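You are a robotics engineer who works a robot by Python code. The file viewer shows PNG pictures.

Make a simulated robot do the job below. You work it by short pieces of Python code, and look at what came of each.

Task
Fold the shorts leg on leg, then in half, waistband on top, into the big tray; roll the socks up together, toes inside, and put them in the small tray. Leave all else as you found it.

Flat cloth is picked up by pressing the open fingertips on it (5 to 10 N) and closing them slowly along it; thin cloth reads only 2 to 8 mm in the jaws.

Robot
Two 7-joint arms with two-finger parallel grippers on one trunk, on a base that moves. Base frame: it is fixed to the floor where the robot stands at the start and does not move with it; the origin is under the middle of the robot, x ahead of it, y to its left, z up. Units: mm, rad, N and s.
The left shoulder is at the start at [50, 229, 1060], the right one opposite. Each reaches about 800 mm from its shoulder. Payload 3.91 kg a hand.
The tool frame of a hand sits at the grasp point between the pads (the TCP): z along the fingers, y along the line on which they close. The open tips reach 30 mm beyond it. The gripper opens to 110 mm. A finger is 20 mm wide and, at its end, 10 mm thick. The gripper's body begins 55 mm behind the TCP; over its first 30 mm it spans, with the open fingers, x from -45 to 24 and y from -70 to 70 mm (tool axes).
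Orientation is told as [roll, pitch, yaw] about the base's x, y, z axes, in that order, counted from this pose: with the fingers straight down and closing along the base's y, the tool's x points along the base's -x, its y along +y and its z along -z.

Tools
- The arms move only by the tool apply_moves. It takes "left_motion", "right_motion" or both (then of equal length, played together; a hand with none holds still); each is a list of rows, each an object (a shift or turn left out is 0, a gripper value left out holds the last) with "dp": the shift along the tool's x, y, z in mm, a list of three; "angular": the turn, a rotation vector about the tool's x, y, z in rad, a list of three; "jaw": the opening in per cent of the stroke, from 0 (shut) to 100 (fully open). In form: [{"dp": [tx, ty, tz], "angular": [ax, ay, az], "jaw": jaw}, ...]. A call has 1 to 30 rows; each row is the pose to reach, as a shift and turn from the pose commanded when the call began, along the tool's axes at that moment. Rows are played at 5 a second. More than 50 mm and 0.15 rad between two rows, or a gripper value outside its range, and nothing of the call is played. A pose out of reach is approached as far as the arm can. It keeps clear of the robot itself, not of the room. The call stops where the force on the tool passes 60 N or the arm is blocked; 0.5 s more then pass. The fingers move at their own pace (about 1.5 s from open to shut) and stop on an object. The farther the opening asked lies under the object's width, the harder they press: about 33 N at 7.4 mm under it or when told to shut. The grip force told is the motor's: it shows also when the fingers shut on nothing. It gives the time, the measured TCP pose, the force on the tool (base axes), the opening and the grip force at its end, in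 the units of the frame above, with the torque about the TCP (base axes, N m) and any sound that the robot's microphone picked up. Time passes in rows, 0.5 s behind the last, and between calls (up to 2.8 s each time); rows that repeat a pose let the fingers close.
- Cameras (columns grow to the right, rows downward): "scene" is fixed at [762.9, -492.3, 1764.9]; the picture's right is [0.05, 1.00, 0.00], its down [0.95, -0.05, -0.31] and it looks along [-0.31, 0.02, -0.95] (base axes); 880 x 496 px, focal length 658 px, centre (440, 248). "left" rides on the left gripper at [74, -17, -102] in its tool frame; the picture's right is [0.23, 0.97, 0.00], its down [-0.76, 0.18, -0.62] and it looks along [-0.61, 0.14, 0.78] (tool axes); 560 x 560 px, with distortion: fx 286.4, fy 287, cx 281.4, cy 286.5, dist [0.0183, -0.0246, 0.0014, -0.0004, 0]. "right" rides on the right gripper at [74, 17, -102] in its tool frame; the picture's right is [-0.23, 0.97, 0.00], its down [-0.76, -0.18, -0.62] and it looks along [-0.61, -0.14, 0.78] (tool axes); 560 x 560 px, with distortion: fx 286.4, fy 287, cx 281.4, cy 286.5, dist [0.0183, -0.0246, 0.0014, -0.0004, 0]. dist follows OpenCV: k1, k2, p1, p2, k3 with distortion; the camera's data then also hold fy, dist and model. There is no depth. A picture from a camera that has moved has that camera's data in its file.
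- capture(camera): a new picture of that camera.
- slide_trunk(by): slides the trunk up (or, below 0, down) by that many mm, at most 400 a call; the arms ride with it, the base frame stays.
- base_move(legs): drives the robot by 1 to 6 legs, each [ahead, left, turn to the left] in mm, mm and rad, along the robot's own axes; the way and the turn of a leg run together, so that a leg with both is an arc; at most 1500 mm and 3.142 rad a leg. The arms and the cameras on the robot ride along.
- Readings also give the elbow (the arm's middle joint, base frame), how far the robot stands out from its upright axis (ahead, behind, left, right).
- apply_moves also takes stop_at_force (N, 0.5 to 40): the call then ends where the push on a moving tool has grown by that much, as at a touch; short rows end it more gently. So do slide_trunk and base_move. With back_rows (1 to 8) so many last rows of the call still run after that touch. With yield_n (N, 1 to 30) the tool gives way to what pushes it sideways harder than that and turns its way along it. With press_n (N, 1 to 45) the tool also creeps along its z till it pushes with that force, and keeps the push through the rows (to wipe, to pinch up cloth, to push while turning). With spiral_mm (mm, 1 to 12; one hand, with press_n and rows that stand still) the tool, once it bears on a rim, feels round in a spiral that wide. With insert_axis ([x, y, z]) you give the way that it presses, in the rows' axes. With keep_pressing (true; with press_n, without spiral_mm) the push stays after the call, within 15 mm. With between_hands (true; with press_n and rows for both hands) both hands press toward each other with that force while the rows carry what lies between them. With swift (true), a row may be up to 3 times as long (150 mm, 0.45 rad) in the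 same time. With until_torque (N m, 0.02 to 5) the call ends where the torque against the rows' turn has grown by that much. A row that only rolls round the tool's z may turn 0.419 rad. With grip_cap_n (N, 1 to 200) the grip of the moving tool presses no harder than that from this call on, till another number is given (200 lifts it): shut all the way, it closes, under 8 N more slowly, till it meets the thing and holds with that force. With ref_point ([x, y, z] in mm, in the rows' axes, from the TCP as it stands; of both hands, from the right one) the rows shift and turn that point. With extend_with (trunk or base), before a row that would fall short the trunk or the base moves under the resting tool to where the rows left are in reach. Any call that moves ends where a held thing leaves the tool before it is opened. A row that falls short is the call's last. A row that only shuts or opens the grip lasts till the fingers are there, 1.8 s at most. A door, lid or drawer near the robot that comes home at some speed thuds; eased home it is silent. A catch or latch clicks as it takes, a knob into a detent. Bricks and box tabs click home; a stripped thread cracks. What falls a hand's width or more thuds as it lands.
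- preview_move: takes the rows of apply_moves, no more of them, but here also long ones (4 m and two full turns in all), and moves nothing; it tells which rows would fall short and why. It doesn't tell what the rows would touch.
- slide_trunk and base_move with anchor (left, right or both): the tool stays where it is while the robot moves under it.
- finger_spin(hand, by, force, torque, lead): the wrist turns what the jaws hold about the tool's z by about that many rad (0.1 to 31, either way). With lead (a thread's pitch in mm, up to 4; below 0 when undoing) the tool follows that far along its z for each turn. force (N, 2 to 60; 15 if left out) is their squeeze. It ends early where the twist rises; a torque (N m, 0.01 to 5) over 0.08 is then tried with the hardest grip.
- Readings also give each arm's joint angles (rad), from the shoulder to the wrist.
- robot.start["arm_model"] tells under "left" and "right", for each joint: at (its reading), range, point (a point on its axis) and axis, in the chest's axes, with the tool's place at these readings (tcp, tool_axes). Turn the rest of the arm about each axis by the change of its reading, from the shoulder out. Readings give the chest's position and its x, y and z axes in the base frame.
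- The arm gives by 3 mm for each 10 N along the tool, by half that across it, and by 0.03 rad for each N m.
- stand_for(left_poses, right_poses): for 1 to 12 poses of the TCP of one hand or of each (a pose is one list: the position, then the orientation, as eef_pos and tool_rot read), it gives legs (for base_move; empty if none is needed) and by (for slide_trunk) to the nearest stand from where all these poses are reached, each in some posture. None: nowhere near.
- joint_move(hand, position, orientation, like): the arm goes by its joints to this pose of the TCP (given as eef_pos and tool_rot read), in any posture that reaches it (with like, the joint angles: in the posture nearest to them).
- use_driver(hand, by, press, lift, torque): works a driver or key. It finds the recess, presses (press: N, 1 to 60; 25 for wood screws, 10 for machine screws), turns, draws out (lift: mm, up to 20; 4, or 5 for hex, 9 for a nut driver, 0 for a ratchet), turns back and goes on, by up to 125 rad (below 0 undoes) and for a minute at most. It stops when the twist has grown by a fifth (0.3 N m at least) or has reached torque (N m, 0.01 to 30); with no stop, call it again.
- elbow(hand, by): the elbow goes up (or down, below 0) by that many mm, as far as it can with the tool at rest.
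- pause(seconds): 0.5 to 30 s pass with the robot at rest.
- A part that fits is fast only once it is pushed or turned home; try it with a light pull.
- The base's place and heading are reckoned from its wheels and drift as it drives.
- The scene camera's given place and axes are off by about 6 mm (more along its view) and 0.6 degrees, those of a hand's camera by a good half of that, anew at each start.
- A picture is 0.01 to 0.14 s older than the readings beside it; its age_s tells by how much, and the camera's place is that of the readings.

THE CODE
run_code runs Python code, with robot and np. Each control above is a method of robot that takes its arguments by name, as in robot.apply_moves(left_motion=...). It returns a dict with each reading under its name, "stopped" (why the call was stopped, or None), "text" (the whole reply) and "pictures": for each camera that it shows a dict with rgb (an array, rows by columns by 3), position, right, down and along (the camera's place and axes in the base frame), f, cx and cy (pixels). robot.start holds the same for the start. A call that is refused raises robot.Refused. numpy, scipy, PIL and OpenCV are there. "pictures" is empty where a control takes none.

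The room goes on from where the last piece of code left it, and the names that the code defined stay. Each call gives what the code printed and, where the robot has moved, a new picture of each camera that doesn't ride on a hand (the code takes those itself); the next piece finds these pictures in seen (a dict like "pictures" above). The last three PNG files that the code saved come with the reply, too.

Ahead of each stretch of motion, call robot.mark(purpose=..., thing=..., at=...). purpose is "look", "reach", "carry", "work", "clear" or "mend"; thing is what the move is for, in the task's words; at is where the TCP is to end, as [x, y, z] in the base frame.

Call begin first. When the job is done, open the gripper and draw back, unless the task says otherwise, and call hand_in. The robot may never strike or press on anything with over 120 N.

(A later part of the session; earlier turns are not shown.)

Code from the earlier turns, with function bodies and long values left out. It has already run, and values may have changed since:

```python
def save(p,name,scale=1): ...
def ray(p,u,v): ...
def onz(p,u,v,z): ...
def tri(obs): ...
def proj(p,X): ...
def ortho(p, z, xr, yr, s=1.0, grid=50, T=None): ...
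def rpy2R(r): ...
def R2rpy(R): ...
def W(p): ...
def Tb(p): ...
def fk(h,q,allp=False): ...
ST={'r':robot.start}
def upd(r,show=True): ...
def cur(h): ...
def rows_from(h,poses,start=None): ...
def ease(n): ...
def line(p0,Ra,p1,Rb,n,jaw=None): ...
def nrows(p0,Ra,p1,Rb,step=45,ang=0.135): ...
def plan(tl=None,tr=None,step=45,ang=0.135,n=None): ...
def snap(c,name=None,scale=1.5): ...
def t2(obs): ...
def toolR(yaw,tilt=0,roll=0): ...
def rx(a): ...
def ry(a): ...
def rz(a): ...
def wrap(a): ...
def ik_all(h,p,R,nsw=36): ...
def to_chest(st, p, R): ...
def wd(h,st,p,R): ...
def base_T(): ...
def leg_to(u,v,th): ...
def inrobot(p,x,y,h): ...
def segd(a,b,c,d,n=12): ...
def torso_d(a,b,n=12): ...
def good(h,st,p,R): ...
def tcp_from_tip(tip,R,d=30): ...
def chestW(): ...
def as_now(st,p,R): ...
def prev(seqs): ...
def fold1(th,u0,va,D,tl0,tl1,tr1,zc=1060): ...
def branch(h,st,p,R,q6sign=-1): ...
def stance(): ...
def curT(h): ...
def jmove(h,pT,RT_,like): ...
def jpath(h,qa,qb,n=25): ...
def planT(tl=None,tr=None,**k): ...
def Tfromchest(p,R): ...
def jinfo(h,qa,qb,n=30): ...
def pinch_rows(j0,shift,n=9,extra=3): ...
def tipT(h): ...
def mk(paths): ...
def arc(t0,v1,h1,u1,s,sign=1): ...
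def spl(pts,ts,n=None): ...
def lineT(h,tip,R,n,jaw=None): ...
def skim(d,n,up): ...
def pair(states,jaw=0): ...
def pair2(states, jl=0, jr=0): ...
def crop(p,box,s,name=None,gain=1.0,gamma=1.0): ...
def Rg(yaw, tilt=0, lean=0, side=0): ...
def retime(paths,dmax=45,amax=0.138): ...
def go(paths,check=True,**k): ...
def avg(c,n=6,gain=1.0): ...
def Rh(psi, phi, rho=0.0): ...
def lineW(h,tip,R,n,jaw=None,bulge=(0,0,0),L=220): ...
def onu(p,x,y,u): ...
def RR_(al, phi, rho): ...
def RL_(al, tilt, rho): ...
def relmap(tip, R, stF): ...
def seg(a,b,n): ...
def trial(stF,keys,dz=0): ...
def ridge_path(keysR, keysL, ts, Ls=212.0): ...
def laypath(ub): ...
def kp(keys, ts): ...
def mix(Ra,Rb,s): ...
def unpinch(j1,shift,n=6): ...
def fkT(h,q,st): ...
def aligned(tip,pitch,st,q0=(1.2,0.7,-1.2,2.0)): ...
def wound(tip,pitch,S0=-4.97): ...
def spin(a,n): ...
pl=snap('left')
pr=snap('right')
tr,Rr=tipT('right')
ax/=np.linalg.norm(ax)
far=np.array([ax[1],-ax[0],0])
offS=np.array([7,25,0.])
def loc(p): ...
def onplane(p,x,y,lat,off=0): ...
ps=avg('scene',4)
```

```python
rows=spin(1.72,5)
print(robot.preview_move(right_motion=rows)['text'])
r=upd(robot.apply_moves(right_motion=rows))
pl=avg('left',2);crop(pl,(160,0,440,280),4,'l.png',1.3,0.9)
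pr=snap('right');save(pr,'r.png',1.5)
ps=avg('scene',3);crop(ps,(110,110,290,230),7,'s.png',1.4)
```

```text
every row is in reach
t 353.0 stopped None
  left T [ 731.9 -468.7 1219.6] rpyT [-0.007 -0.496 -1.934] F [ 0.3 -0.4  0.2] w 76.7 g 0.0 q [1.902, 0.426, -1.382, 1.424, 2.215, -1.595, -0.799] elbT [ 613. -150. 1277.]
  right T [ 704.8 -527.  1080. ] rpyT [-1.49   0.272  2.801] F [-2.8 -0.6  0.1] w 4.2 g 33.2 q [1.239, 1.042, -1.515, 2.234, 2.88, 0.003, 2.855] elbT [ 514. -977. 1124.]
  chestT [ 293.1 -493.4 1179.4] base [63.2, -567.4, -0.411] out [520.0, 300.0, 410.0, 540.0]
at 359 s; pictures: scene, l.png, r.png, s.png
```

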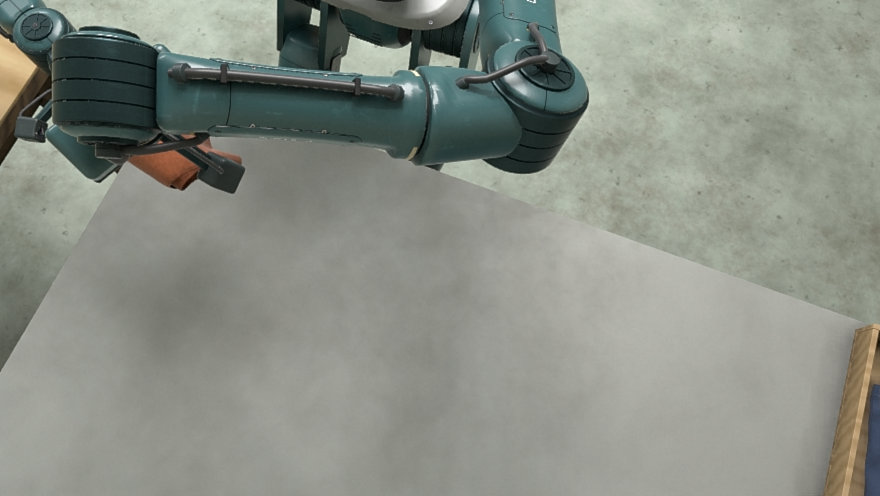

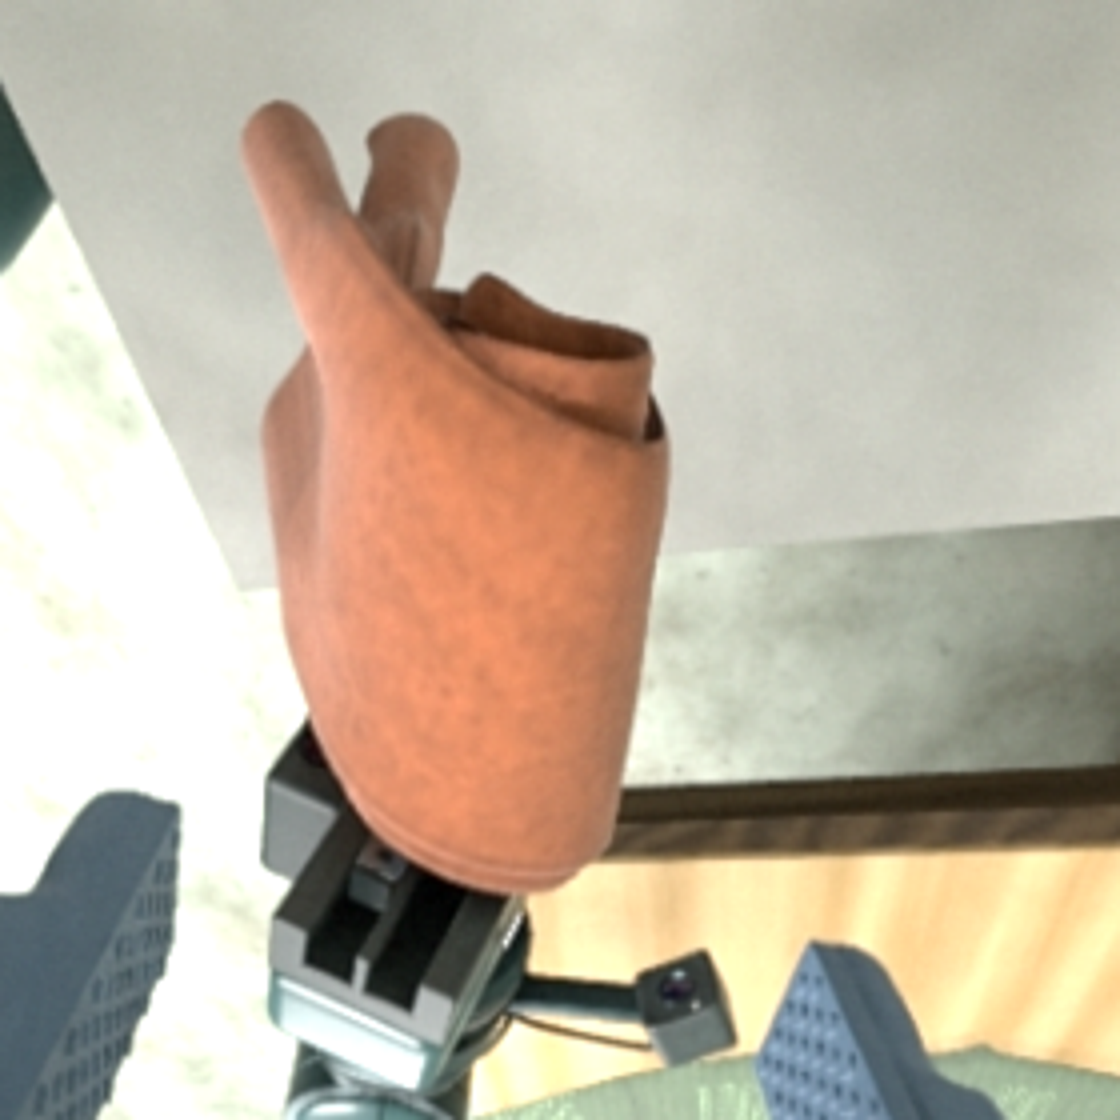

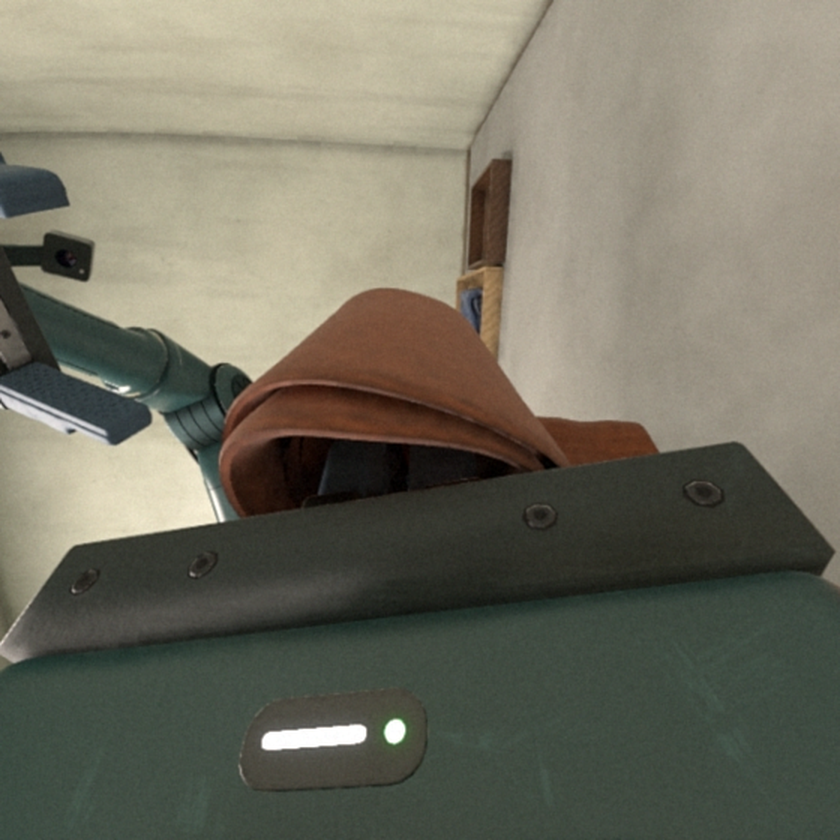

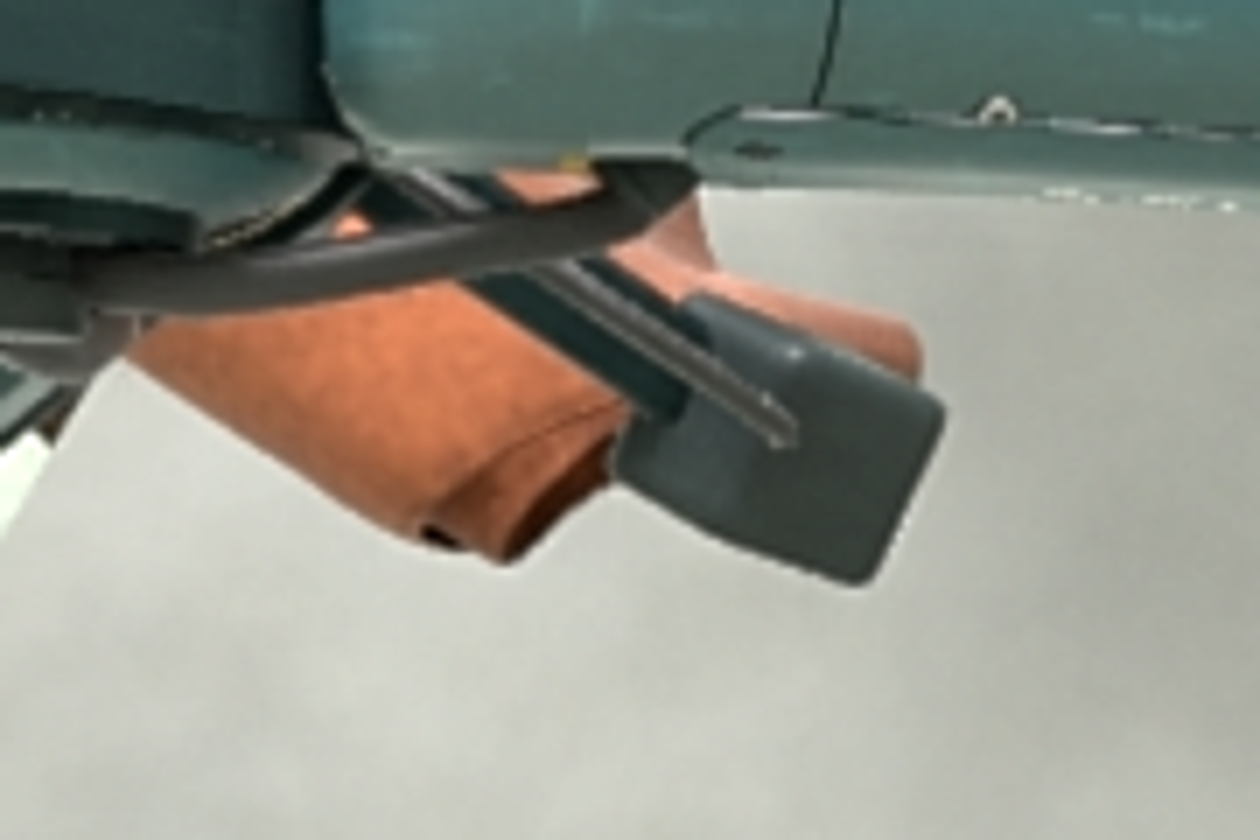

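```python
tr,Rr=tipT('right')
for nm,(x,y) in (('far edge',(327,112)),('far edge base',(315,195)),('tail outer corner',(226,105)),('A cuff in',(221,35)),('near edge base',(232,155)),('core end',(281,70)),('top edge',(280,95))):
    print(nm,[loc(Tb(onz(pl,x,y,z))).tolist() for z in (1030,1055,1080,1105)])
tl,Rl=tipT('left')
RLg=Rg(np.arctan2(ax[1],ax[0])-np.pi,0.4)
tg=tr-22*ax-11*far+[0,0,-22]
robot.mark(purpose='reach',thing='socks',at=W(tcp_from_tip(tg,RLg)).tolist())
paths={'left':kp([(tl,Rl,70),(tg-100*RLg[:,2],RLg,100),(tg-50*RLg[:,2],RLg,100),(tg,RLg,100)],[0,4,6,10])}
r=go(paths)
pl=avg('left',2,1.3);save(pl,'l.png',2)
pr=snap('right');save(pr,'r.png',1.5)
print(loc(tipT('left')[0]))
```

```text
far edge [[-14.0, 33.0, -48.0], [3.0, 28.0, -23.0], [20.0, 24.0, 2.0], [36.0, 19.0, 27.0]]
far edge base [[-116.0, 54.0, -48.0], [-89.0, 47.0, -23.0], [-61.0, 41.0, 2.0], [-34.0, 34.0, 27.0]]
tail outer corner [[-32.0, -55.0, -48.0], [-14.0, -51.0, -23.0], [5.0, -46.0, 2.0], [24.0, -42.0, 27.0]]
A cuff in [[21.0, -60.0, -48.0], [34.0, -55.0, -23.0], [47.0, -50.0, 2.0], [60.0, -45.0, 27.0]]
near edge base [[-86.0, -47.0, -48.0], [-62.0, -44.0, -23.0], [-38.0, -40.0, 2.0], [-14.0, -37.0, 27.0]]
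core end [[9.0, -13.0, -48.0], [23.0, -13.0, -23.0], [38.0, -13.0, 2.0], [52.0, -13.0, 27.0]]
top edge [[-10.0, -10.0, -48.0], [6.0, -10.0, -23.0], [22.0, -10.0, 2.0], [39.0, -11.0, 27.0]]
t 362.2 stopped None
  left T [ 702.2 -504.9 1083.7] rpyT [ 0.005 -0.409 -1.93 ] F [ 0.3 -0.5  0.1] w 110.0 g 0.1 q [1.747, 0.417, -1.539, 1.71, 1.988, -1.319, -0.661] elbT [ 626. -153. 1231.]
  right T [ 704.7 -526.9 1080. ] rpyT [-1.489  0.276  2.801] F [-2.7 -0.9 -0.2] w 4.2 g 33.2 q [1.236, 1.042, -1.513, 2.234, 2.876, 0.003, 2.854] elbT [ 514. -977. 1124.]
  chestT [ 293.2 -493.3 1179.8] base [63.2, -567.4, -0.411] out [490.0, 300.0, 390.0, 540.0]
[-22. -10. -21.]
at 362 s; pictures: scene, l.png, r.png
```

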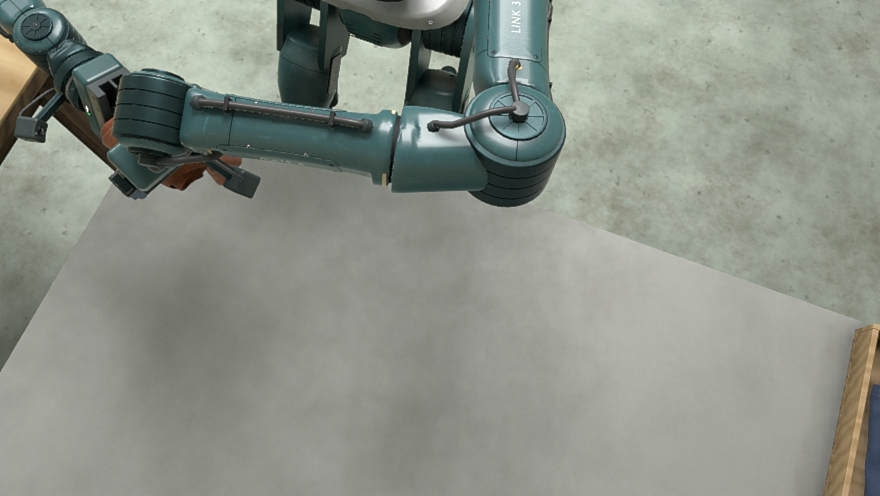

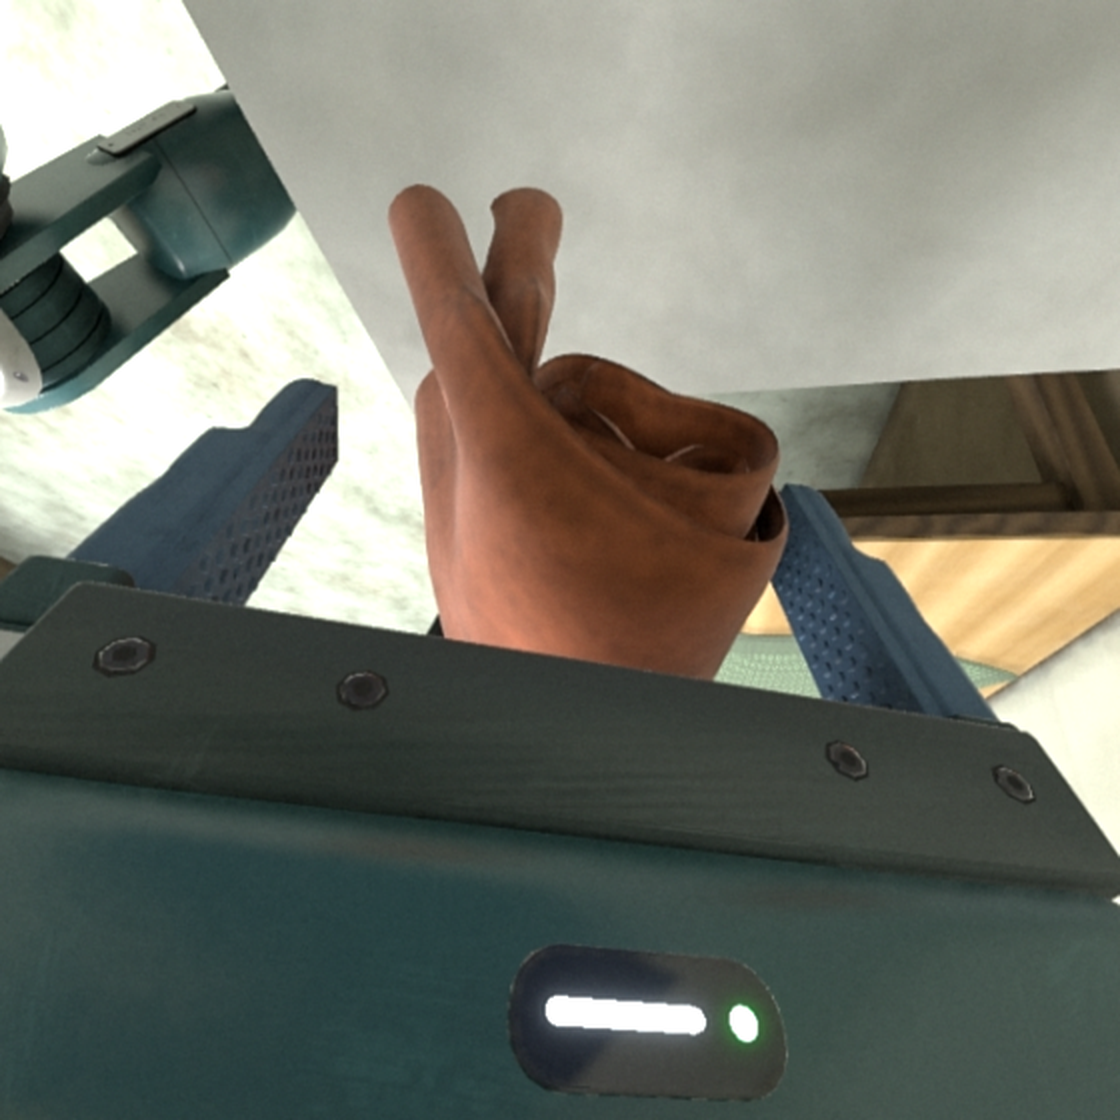

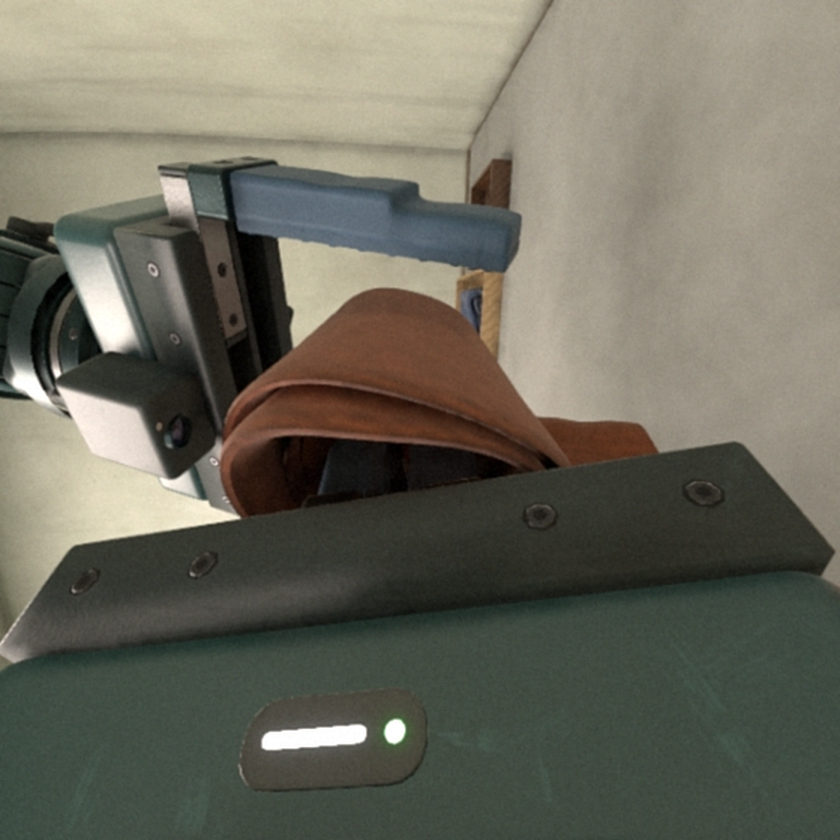

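```python
import inspect
print(tipT('left'),tipT('right'))
print(ST.keys())
snap('left','l.png',1.5); snap('right','r.png',1.5); snap('scene','s.png',1.5)
```

```text
(array([ 698.1403589 , -516.14326799, 1056.17477486]), array([[ 0.32266291,  0.93681202, -0.13517357],
       [ 0.85891194, -0.34980309, -0.37404289],
       [-0.39769201,  0.00458758, -0.9175075 ]])) (array([ 715.34084359, -498.98909691, 1077.64161405]), array([[ 0.90683596,  0.2286783 ,  0.35405476],
       [-0.32153889, -0.16777216,  0.93191483],
       [ 0.27250923, -0.95893625, -0.07861286]]))
dict_keys(['r'])
at 362 s; pictures: l.png, r.png, s.png
```

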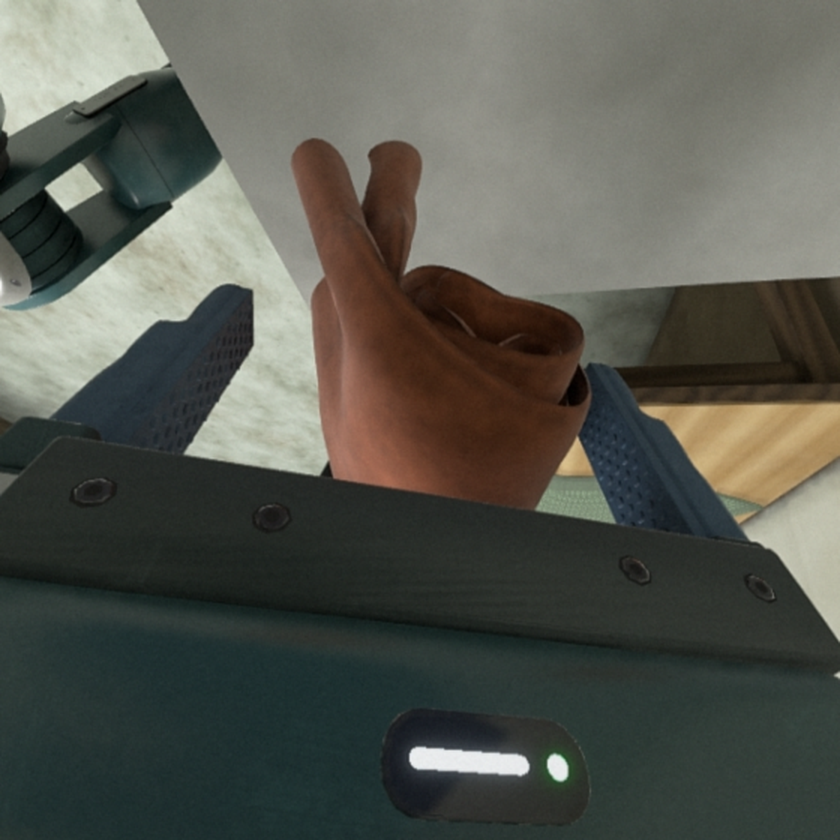

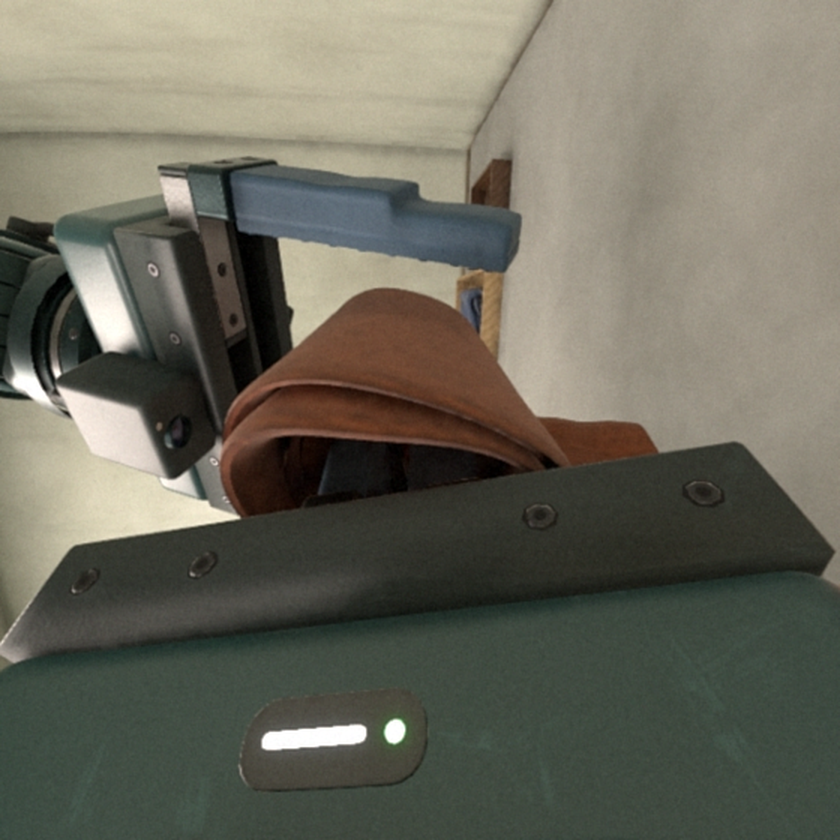

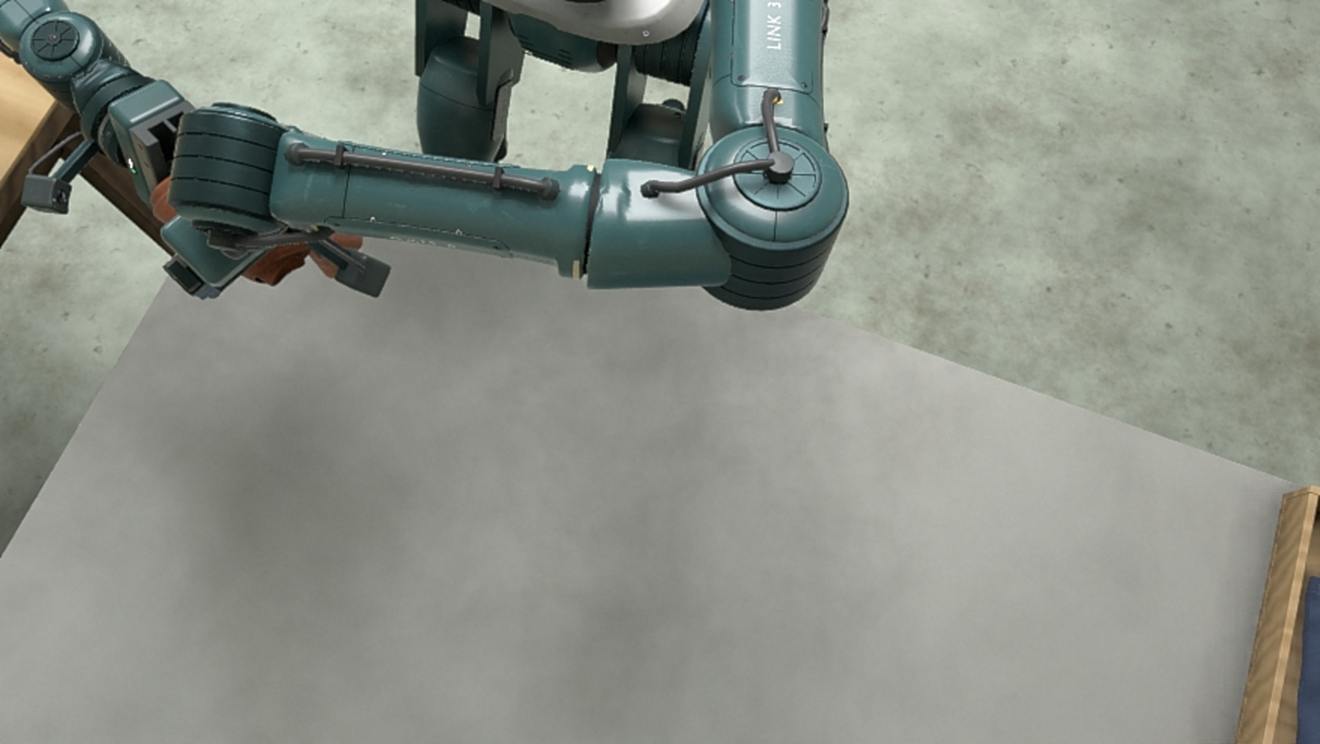

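```python
tl,RLn=tipT('left'); print(loc(tl),ax,far,tr)
tgt=tr+ax*(-22)+far*(-3)+np.array([0,0,-21.])
robot.mark(purpose='reach',thing='socks',at=W(tcp_from_tip(tgt,RLg)).tolist())
rows=[(tl+(tgt-tl)*s,RLg,100+(47-100)*s) for s in (0.25,0.5,0.75,1.0)]+[(tgt,RLg,47)]
r=go({'left':rows},grip_cap_n=5)
print(r['text'][-600:])
snap('left','l.png',1.5); snap('right','r.png',1.5)
```

```text
[-22. -10. -21.] [0.3565732  0.93426739 0.        ] [ 0.93426739 -0.3565732   0.        ] [ 715.36649979 -499.07203064 1077.6677627 ]
t 363.7 stopped None
  left T [ 708.6 -508.3 1084.3] rpyT [ 0.    -0.397 -1.937] F [ 0.3 -0.3  0.1] w 89.1 g 0.0 q [1.747, 0.391, -1.539, 1.669, 1.99, -1.34, -0.682] elbT [ 628. -160. 1232.]
  right T [ 704.6 -526.9 1080. ] rpyT [-1.489  0.276  2.801] F [-2.9 -1.  -0.1] w 4.2 g 33.3 q [1.236, 1.04, -1.513, 2.234, 2.878, 0.003, 2.854] elbT [ 514. -977. 1124.]
  chestT [ 293.1 -493.4 1179.8] base [63.2, -567.4, -0.411] out [490.0, 300.0, 380.0, 540.0]
080.0]
right_tool_rot: [-1.489, 0.276, 2.375]
right_ft_force: [-3.0, 0.3, -0.1]
right_wrist_torque: [-0.1, -0.09, -0.29]
right_gripper_width: 4.2
right_grip_force: 33.3
right_joint angles: [1.236, 1.04, -1.513, 2.234, 2.878, 0.003, 2.854]
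right_elbow: [65.0, -1102.1, 1124.1]
left joints allow a turn about the tool's z of: [2.269, -4.189]
trunk travel left (down, up): [-399.0, 104.0]
robot x, y, heading: [63.2, -567.4, -0.411]
stands out: [490.0, 300.0, 380.0, 540.0]
chest position: [63.1, -570.4, 1179.8]
chest axes: [[0.916, -0.4011, 0.0], [0.4011, 0.916, 0.0], [0.0, 0.0, 1.0]]
stops so far: 2
at 366 s; pictures: scene, l.png, r.png
```

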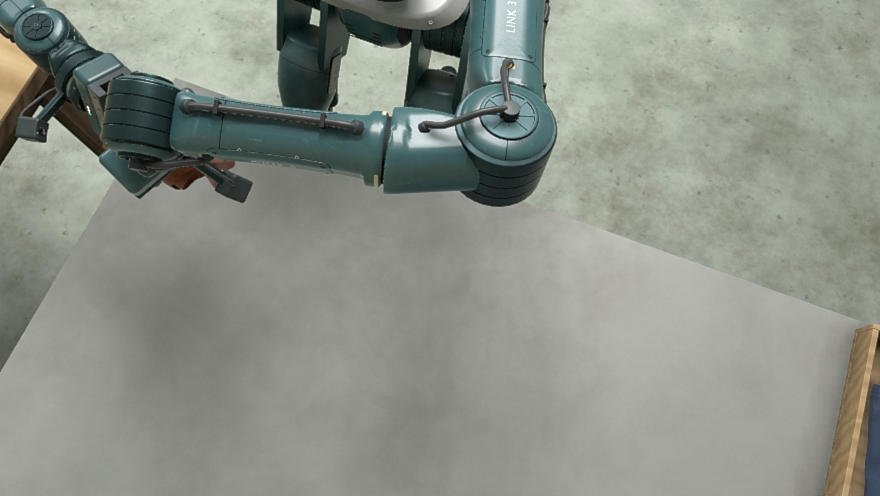

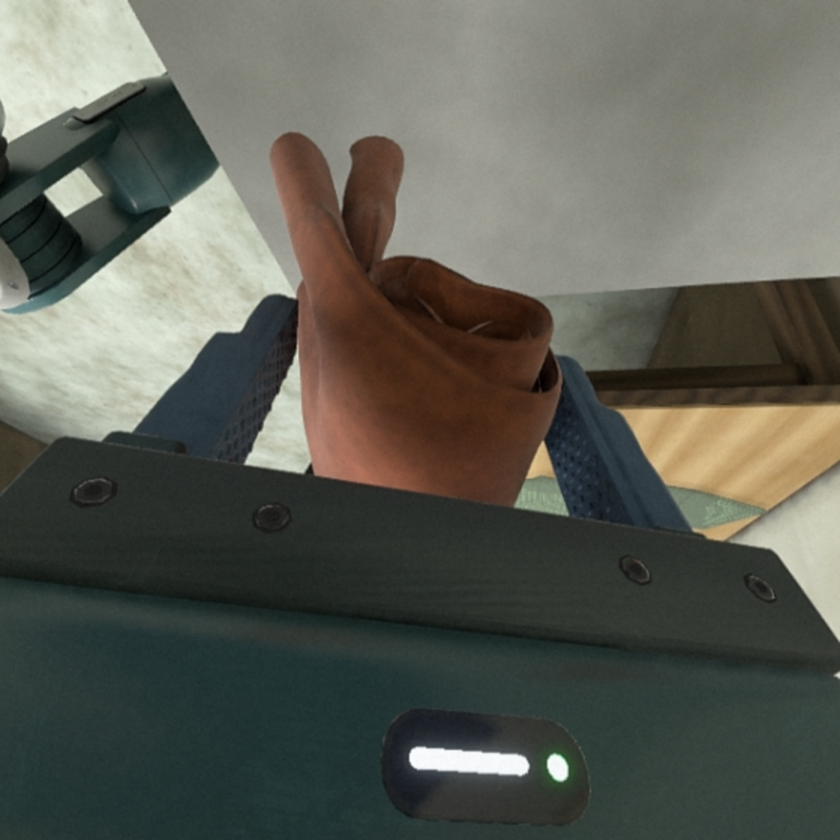

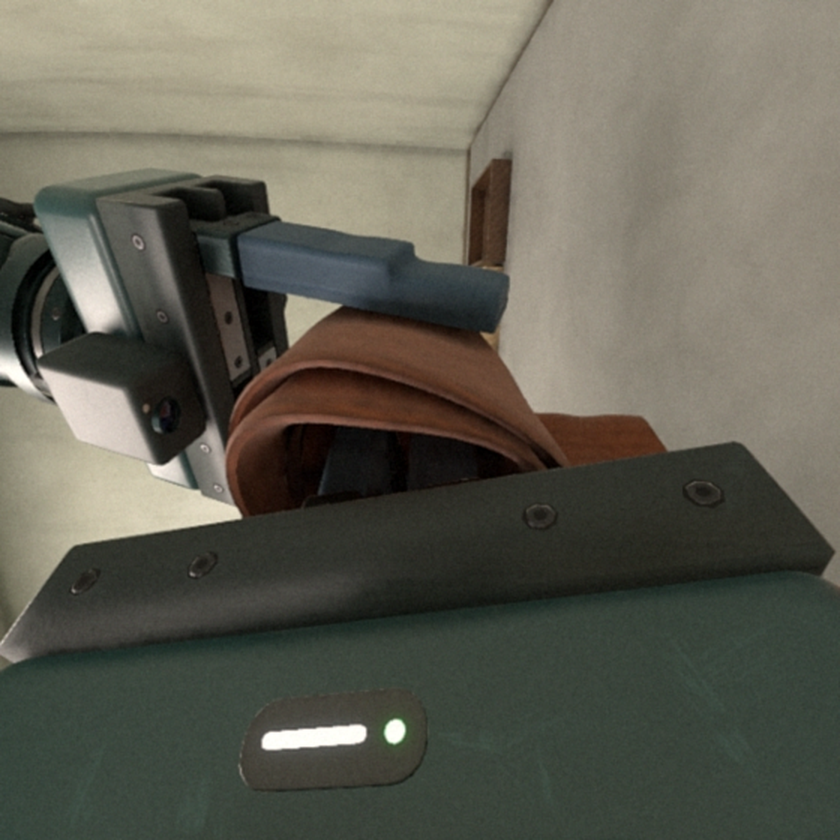

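```python
c=robot.capture(camera='left'); print(c.keys()); print(c['text'][:800])
snap('left','l.png',1.5); snap('right','r.png',1.5)
```

```text
dict_keys(['stopped', 'text', 'taken', 'pictures'])
taken
at 368 s; pictures: l.png, r.png
```

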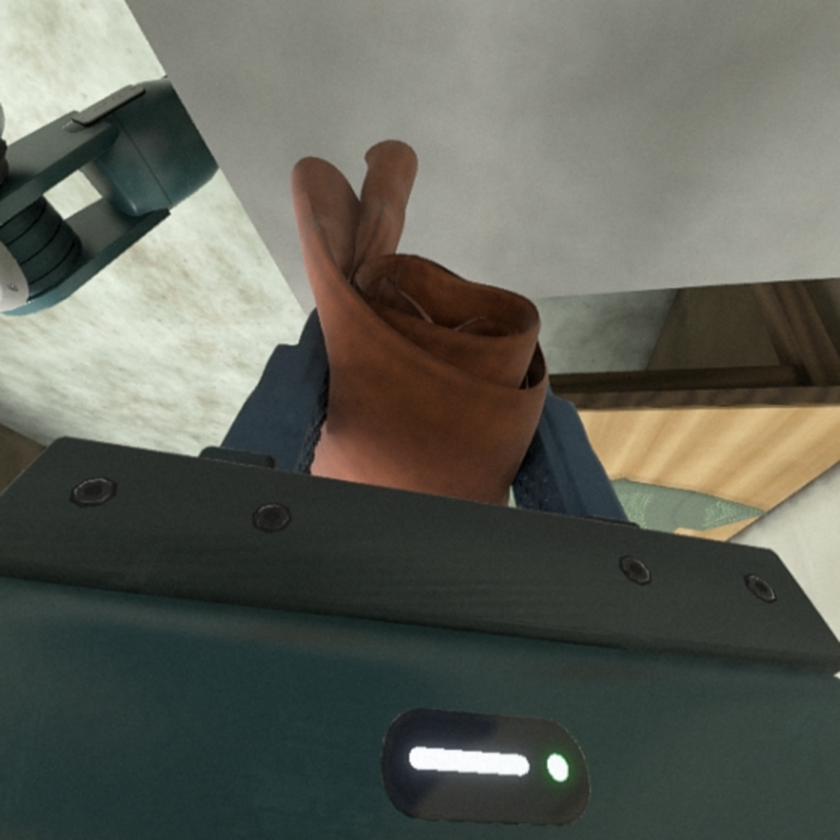

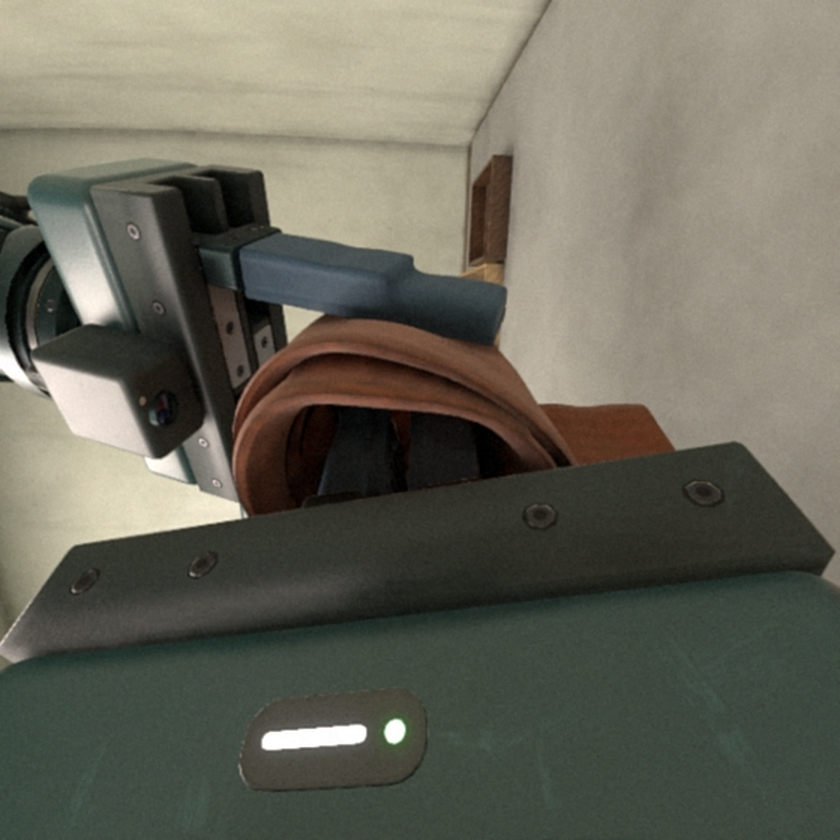

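```python
r=upd(robot.pause(seconds=0.5))
print(r['left_wrist_torque'],r['right_wrist_torque'])
pl=avg('left',4);pr=avg('right',4)
crop(pl,(140,60,440,360),3,'l.png',1.3,0.8);crop(pr,(120,130,470,370),3,'r.png',1.3,0.7)
```

```text
t 368.6 stopped None
  left T [ 709.5 -508.  1084.5] rpyT [ 0.    -0.391 -1.937] F [ 4.3 -2.4 -0.1] w 52.5 g 3.1 q [1.747, 0.389, -1.539, 1.665, 1.988, -1.346, -0.682] elbT [ 629. -161. 1232.]
  right T [ 702.4 -525.7 1080. ] rpyT [-1.49   0.276  2.807] F [-6.7  1.4  0.2] w 4.2 g 33.2 q [1.237, 1.04, -1.515, 2.238, 2.876, 0.003, 2.854] elbT [ 514. -977. 1124.]
  chestT [ 293.1 -493.4 1179.8] base [63.2, -567.4, -0.411] out [490.0, 300.0, 380.0, 540.0]
[0.04, 0.01, 0.04] [-0.1, -0.09, -0.24]
at 369 s; pictures: scene, l.png, r.png
```

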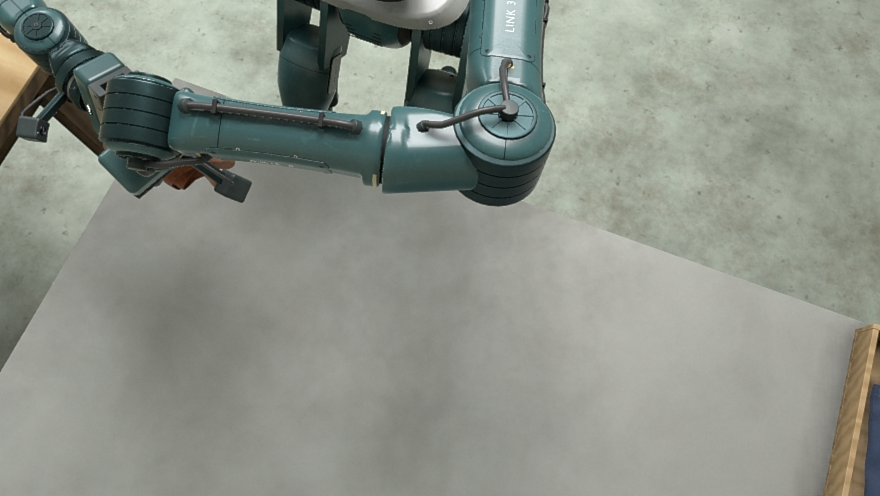

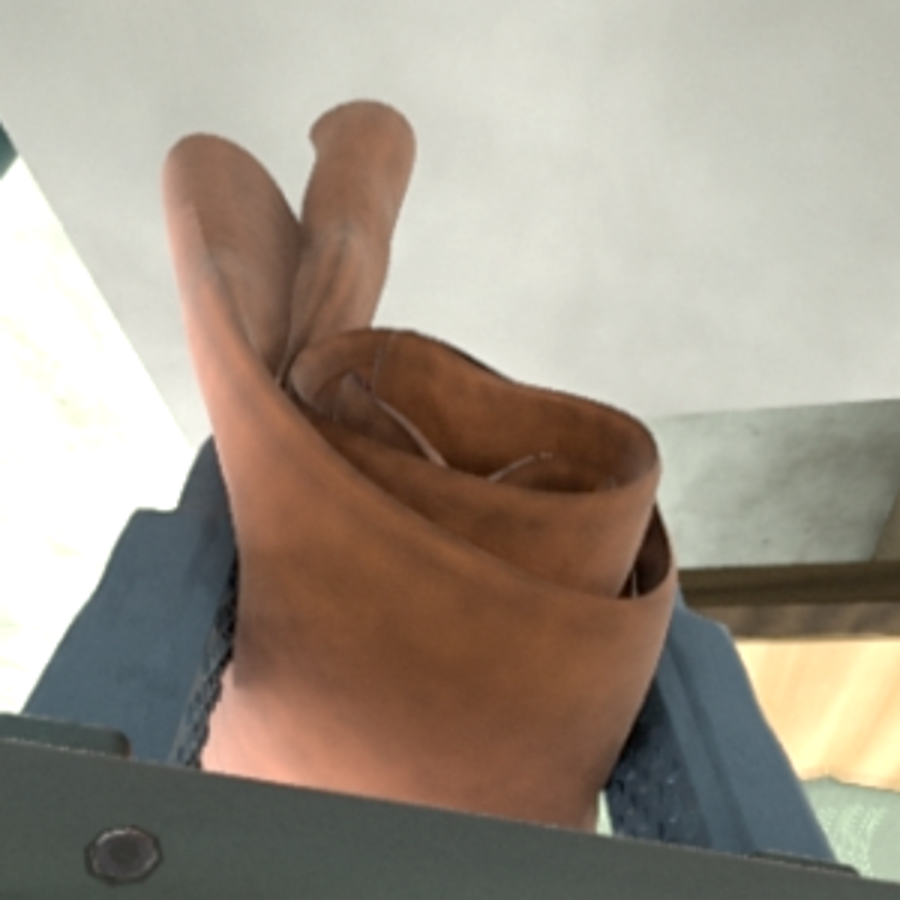

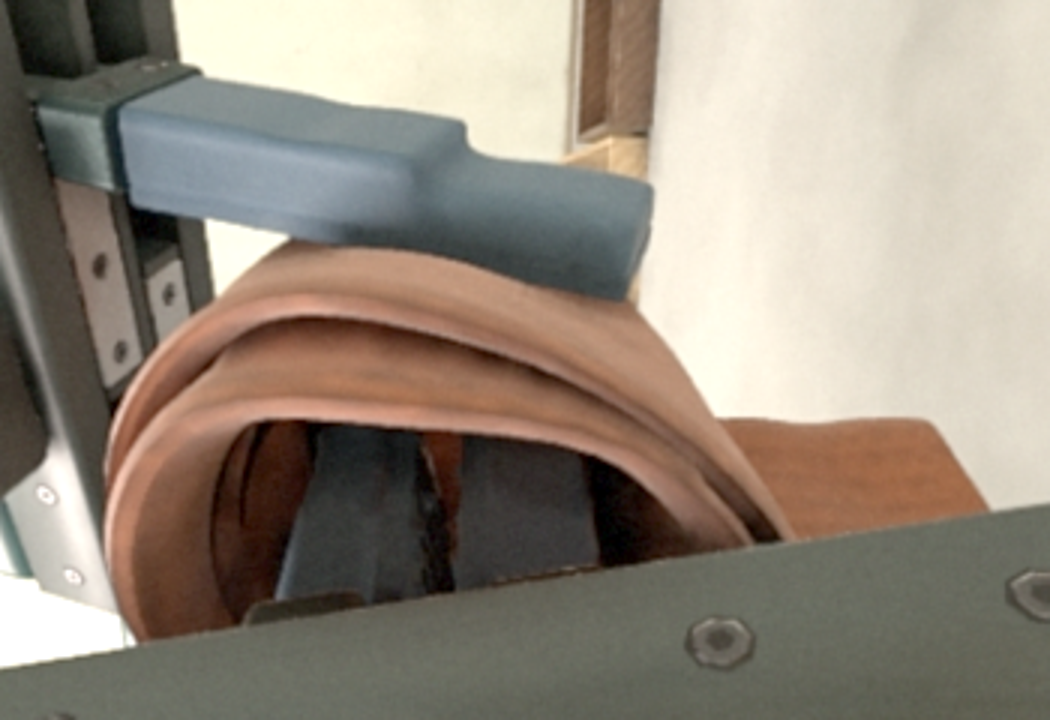

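```python
trc,RRc=tr.copy(),tipT('right')[1]
```

```text
at 369 s; pictures: none, as the robot has not moved
```

```python
def dloc(a,f,z=0,R=None,jaw=None):
    R=RLg if R is None else R
    row={'dp':[float(x) for x in R.T@(a*ax+f*far+np.array([0,0,z]))]}
    if jaw is not None: row['jaw']=jaw
    return row
robot.mark(purpose='work',thing='socks',at=W(tcp_from_tip(tr+ax*(-8)+far*0.5+np.array([0,0,-21.]),RLg)).tolist())
L=[dloc(0,2),dloc(0,3.5),dloc(0,3.5),dloc(1,3.5),dloc(5,3.5),dloc(10,3.5),dloc(14,3.5)]
Rr=[{'dp':[0,0,0],'jaw':11}]*len(L)
r=upd(robot.apply_moves(left_motion=L,right_motion=Rr))
print(loc(tipT('left')[0]),loc(tipT('right')[0]))
pl=avg('left',3);pr=avg('right',3)
crop(pl,(140,60,440,360),3,'l.png',1.3,0.8);crop(pr,(120,130,470,370),3,'r.png',1.3,0.7)
```

```text
t 370.1 stopped stopped in row 3 (left hand): the held thing left the tool; the commanded pose is now the measured one
  left T [ 711.4 -509.3 1084.6] rpyT [-0.003 -0.391 -1.94 ] F [-0.6  0.2  0. ] w 51.7 g 0.1 q [1.745, 0.382, -1.538, 1.651, 1.99, -1.351, -0.691] elbT [ 630. -164. 1232.]
  right T [ 701.7 -525.2 1080. ] rpyT [-1.491  0.279  2.805] F [-1.5 -1.1 -0.1] w 11.9 g 0.0 q [1.237, 1.04, -1.517, 2.241, 2.875, 0.007, 2.852] elbT [ 514. -977. 1124.]
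  chestT [ 293.1 -493.3 1179.8] base [63.2, -567.4, -0.411] out [490.0, 300.0, 380.0, 540.0]
[-22.  -0. -21.] [ 1. -4.  0.]
at 371 s; pictures: scene, l.png, r.png
```

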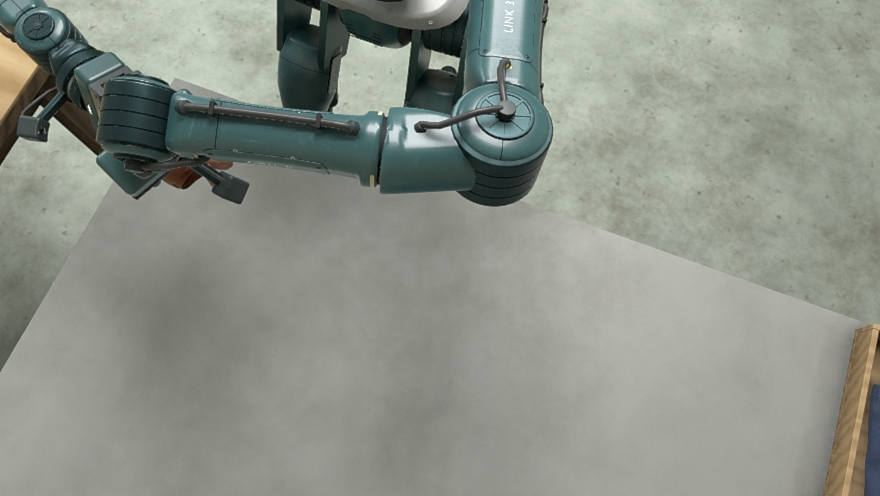

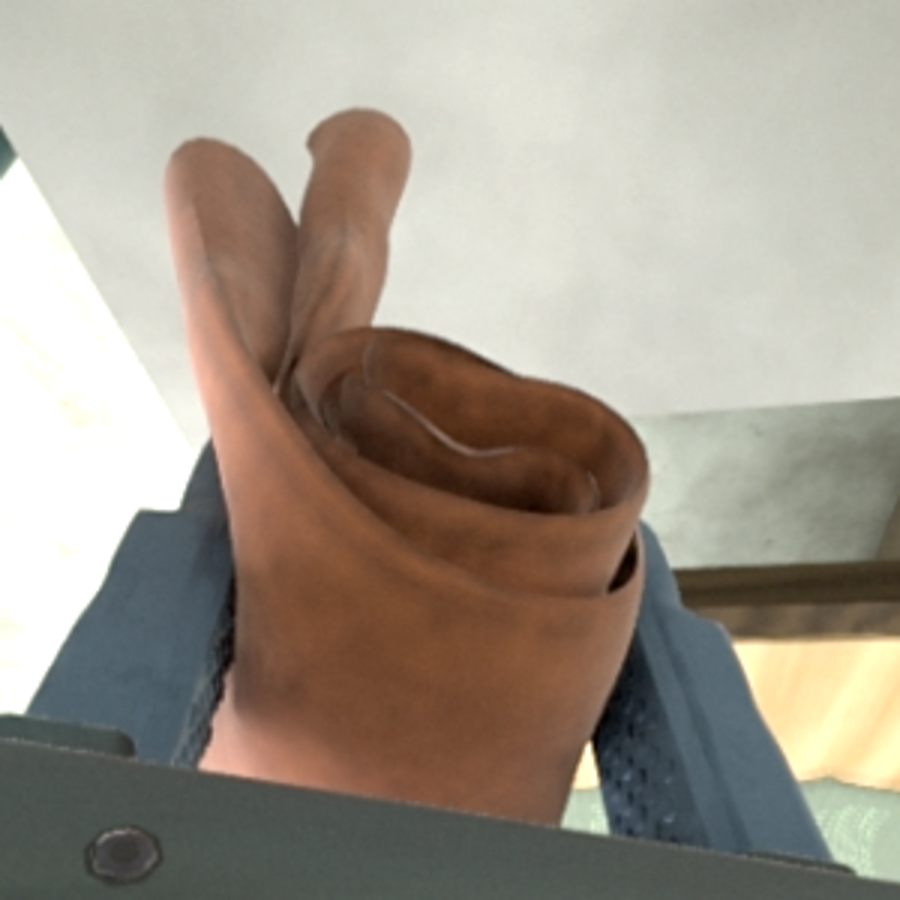

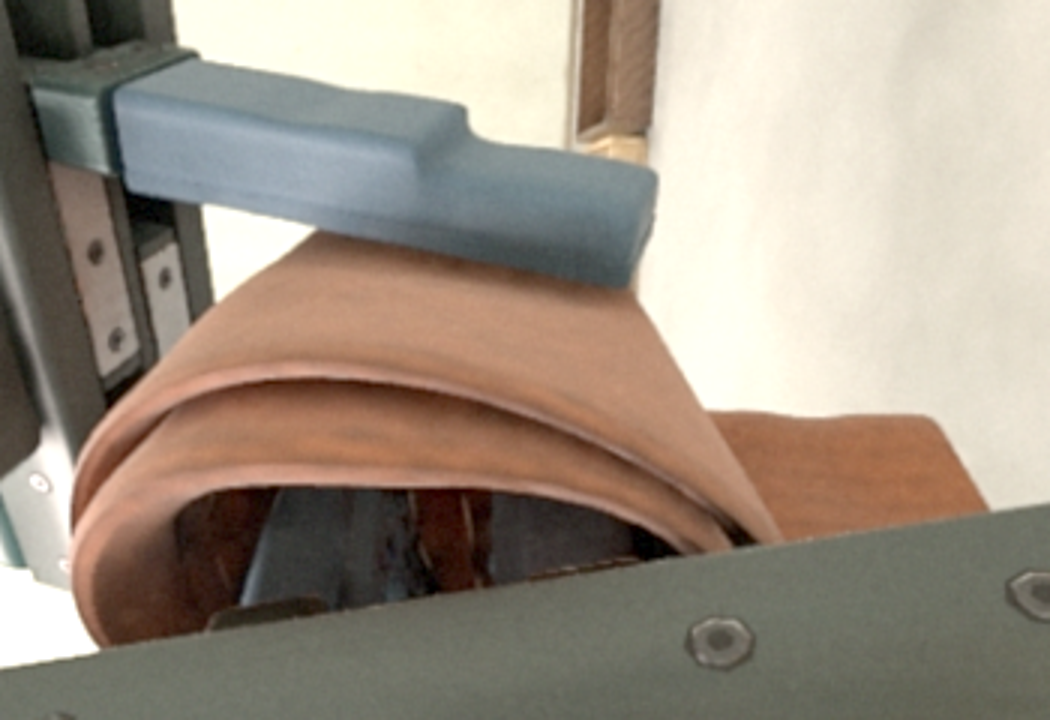

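```python
L=[dloc(0,-1.5,jaw=40),dloc(0,-2,jaw=40),dloc(2,-2,jaw=40),dloc(6,-2,jaw=40),dloc(10,-2,jaw=40),dloc(14,-2,jaw=40)]
r=upd(robot.apply_moves(left_motion=L,grip_cap_n=2))
print(loc(tipT('left')[0]),loc(tipT('right')[0]))
pl=avg('left',3);pr=avg('right',3)
crop(pl,(140,60,440,360),3,'l.png',1.3,0.8);crop(pr,(120,130,470,370),3,'r.png',1.3,0.7)
```

```text
t 372.3 stopped None
  left T [ 714.4 -495.9 1084.7] rpyT [-0.002 -0.393 -1.939] F [ 0.7 -2.4  0.2] w 47.8 g 0.8 q [1.74, 0.419, -1.531, 1.665, 1.99, -1.363, -0.712] elbT [ 626. -152. 1229.]
  right T [ 701.8 -524.6 1079.9] rpyT [-1.49   0.277  2.809] F [-3.1  1.6  0.1] w 11.9 g 0.1 q [1.236, 1.038, -1.515, 2.239, 2.875, 0.005, 2.852] elbT [ 515. -976. 1123.]
  chestT [ 293.1 -493.3 1179.8] base [63.2, -567.4, -0.411] out [500.0, 300.0, 390.0, 540.0]
[ -9.  -2. -21.] [ 1. -4. -0.]
at 377 s; pictures: scene, l.png, r.png
```

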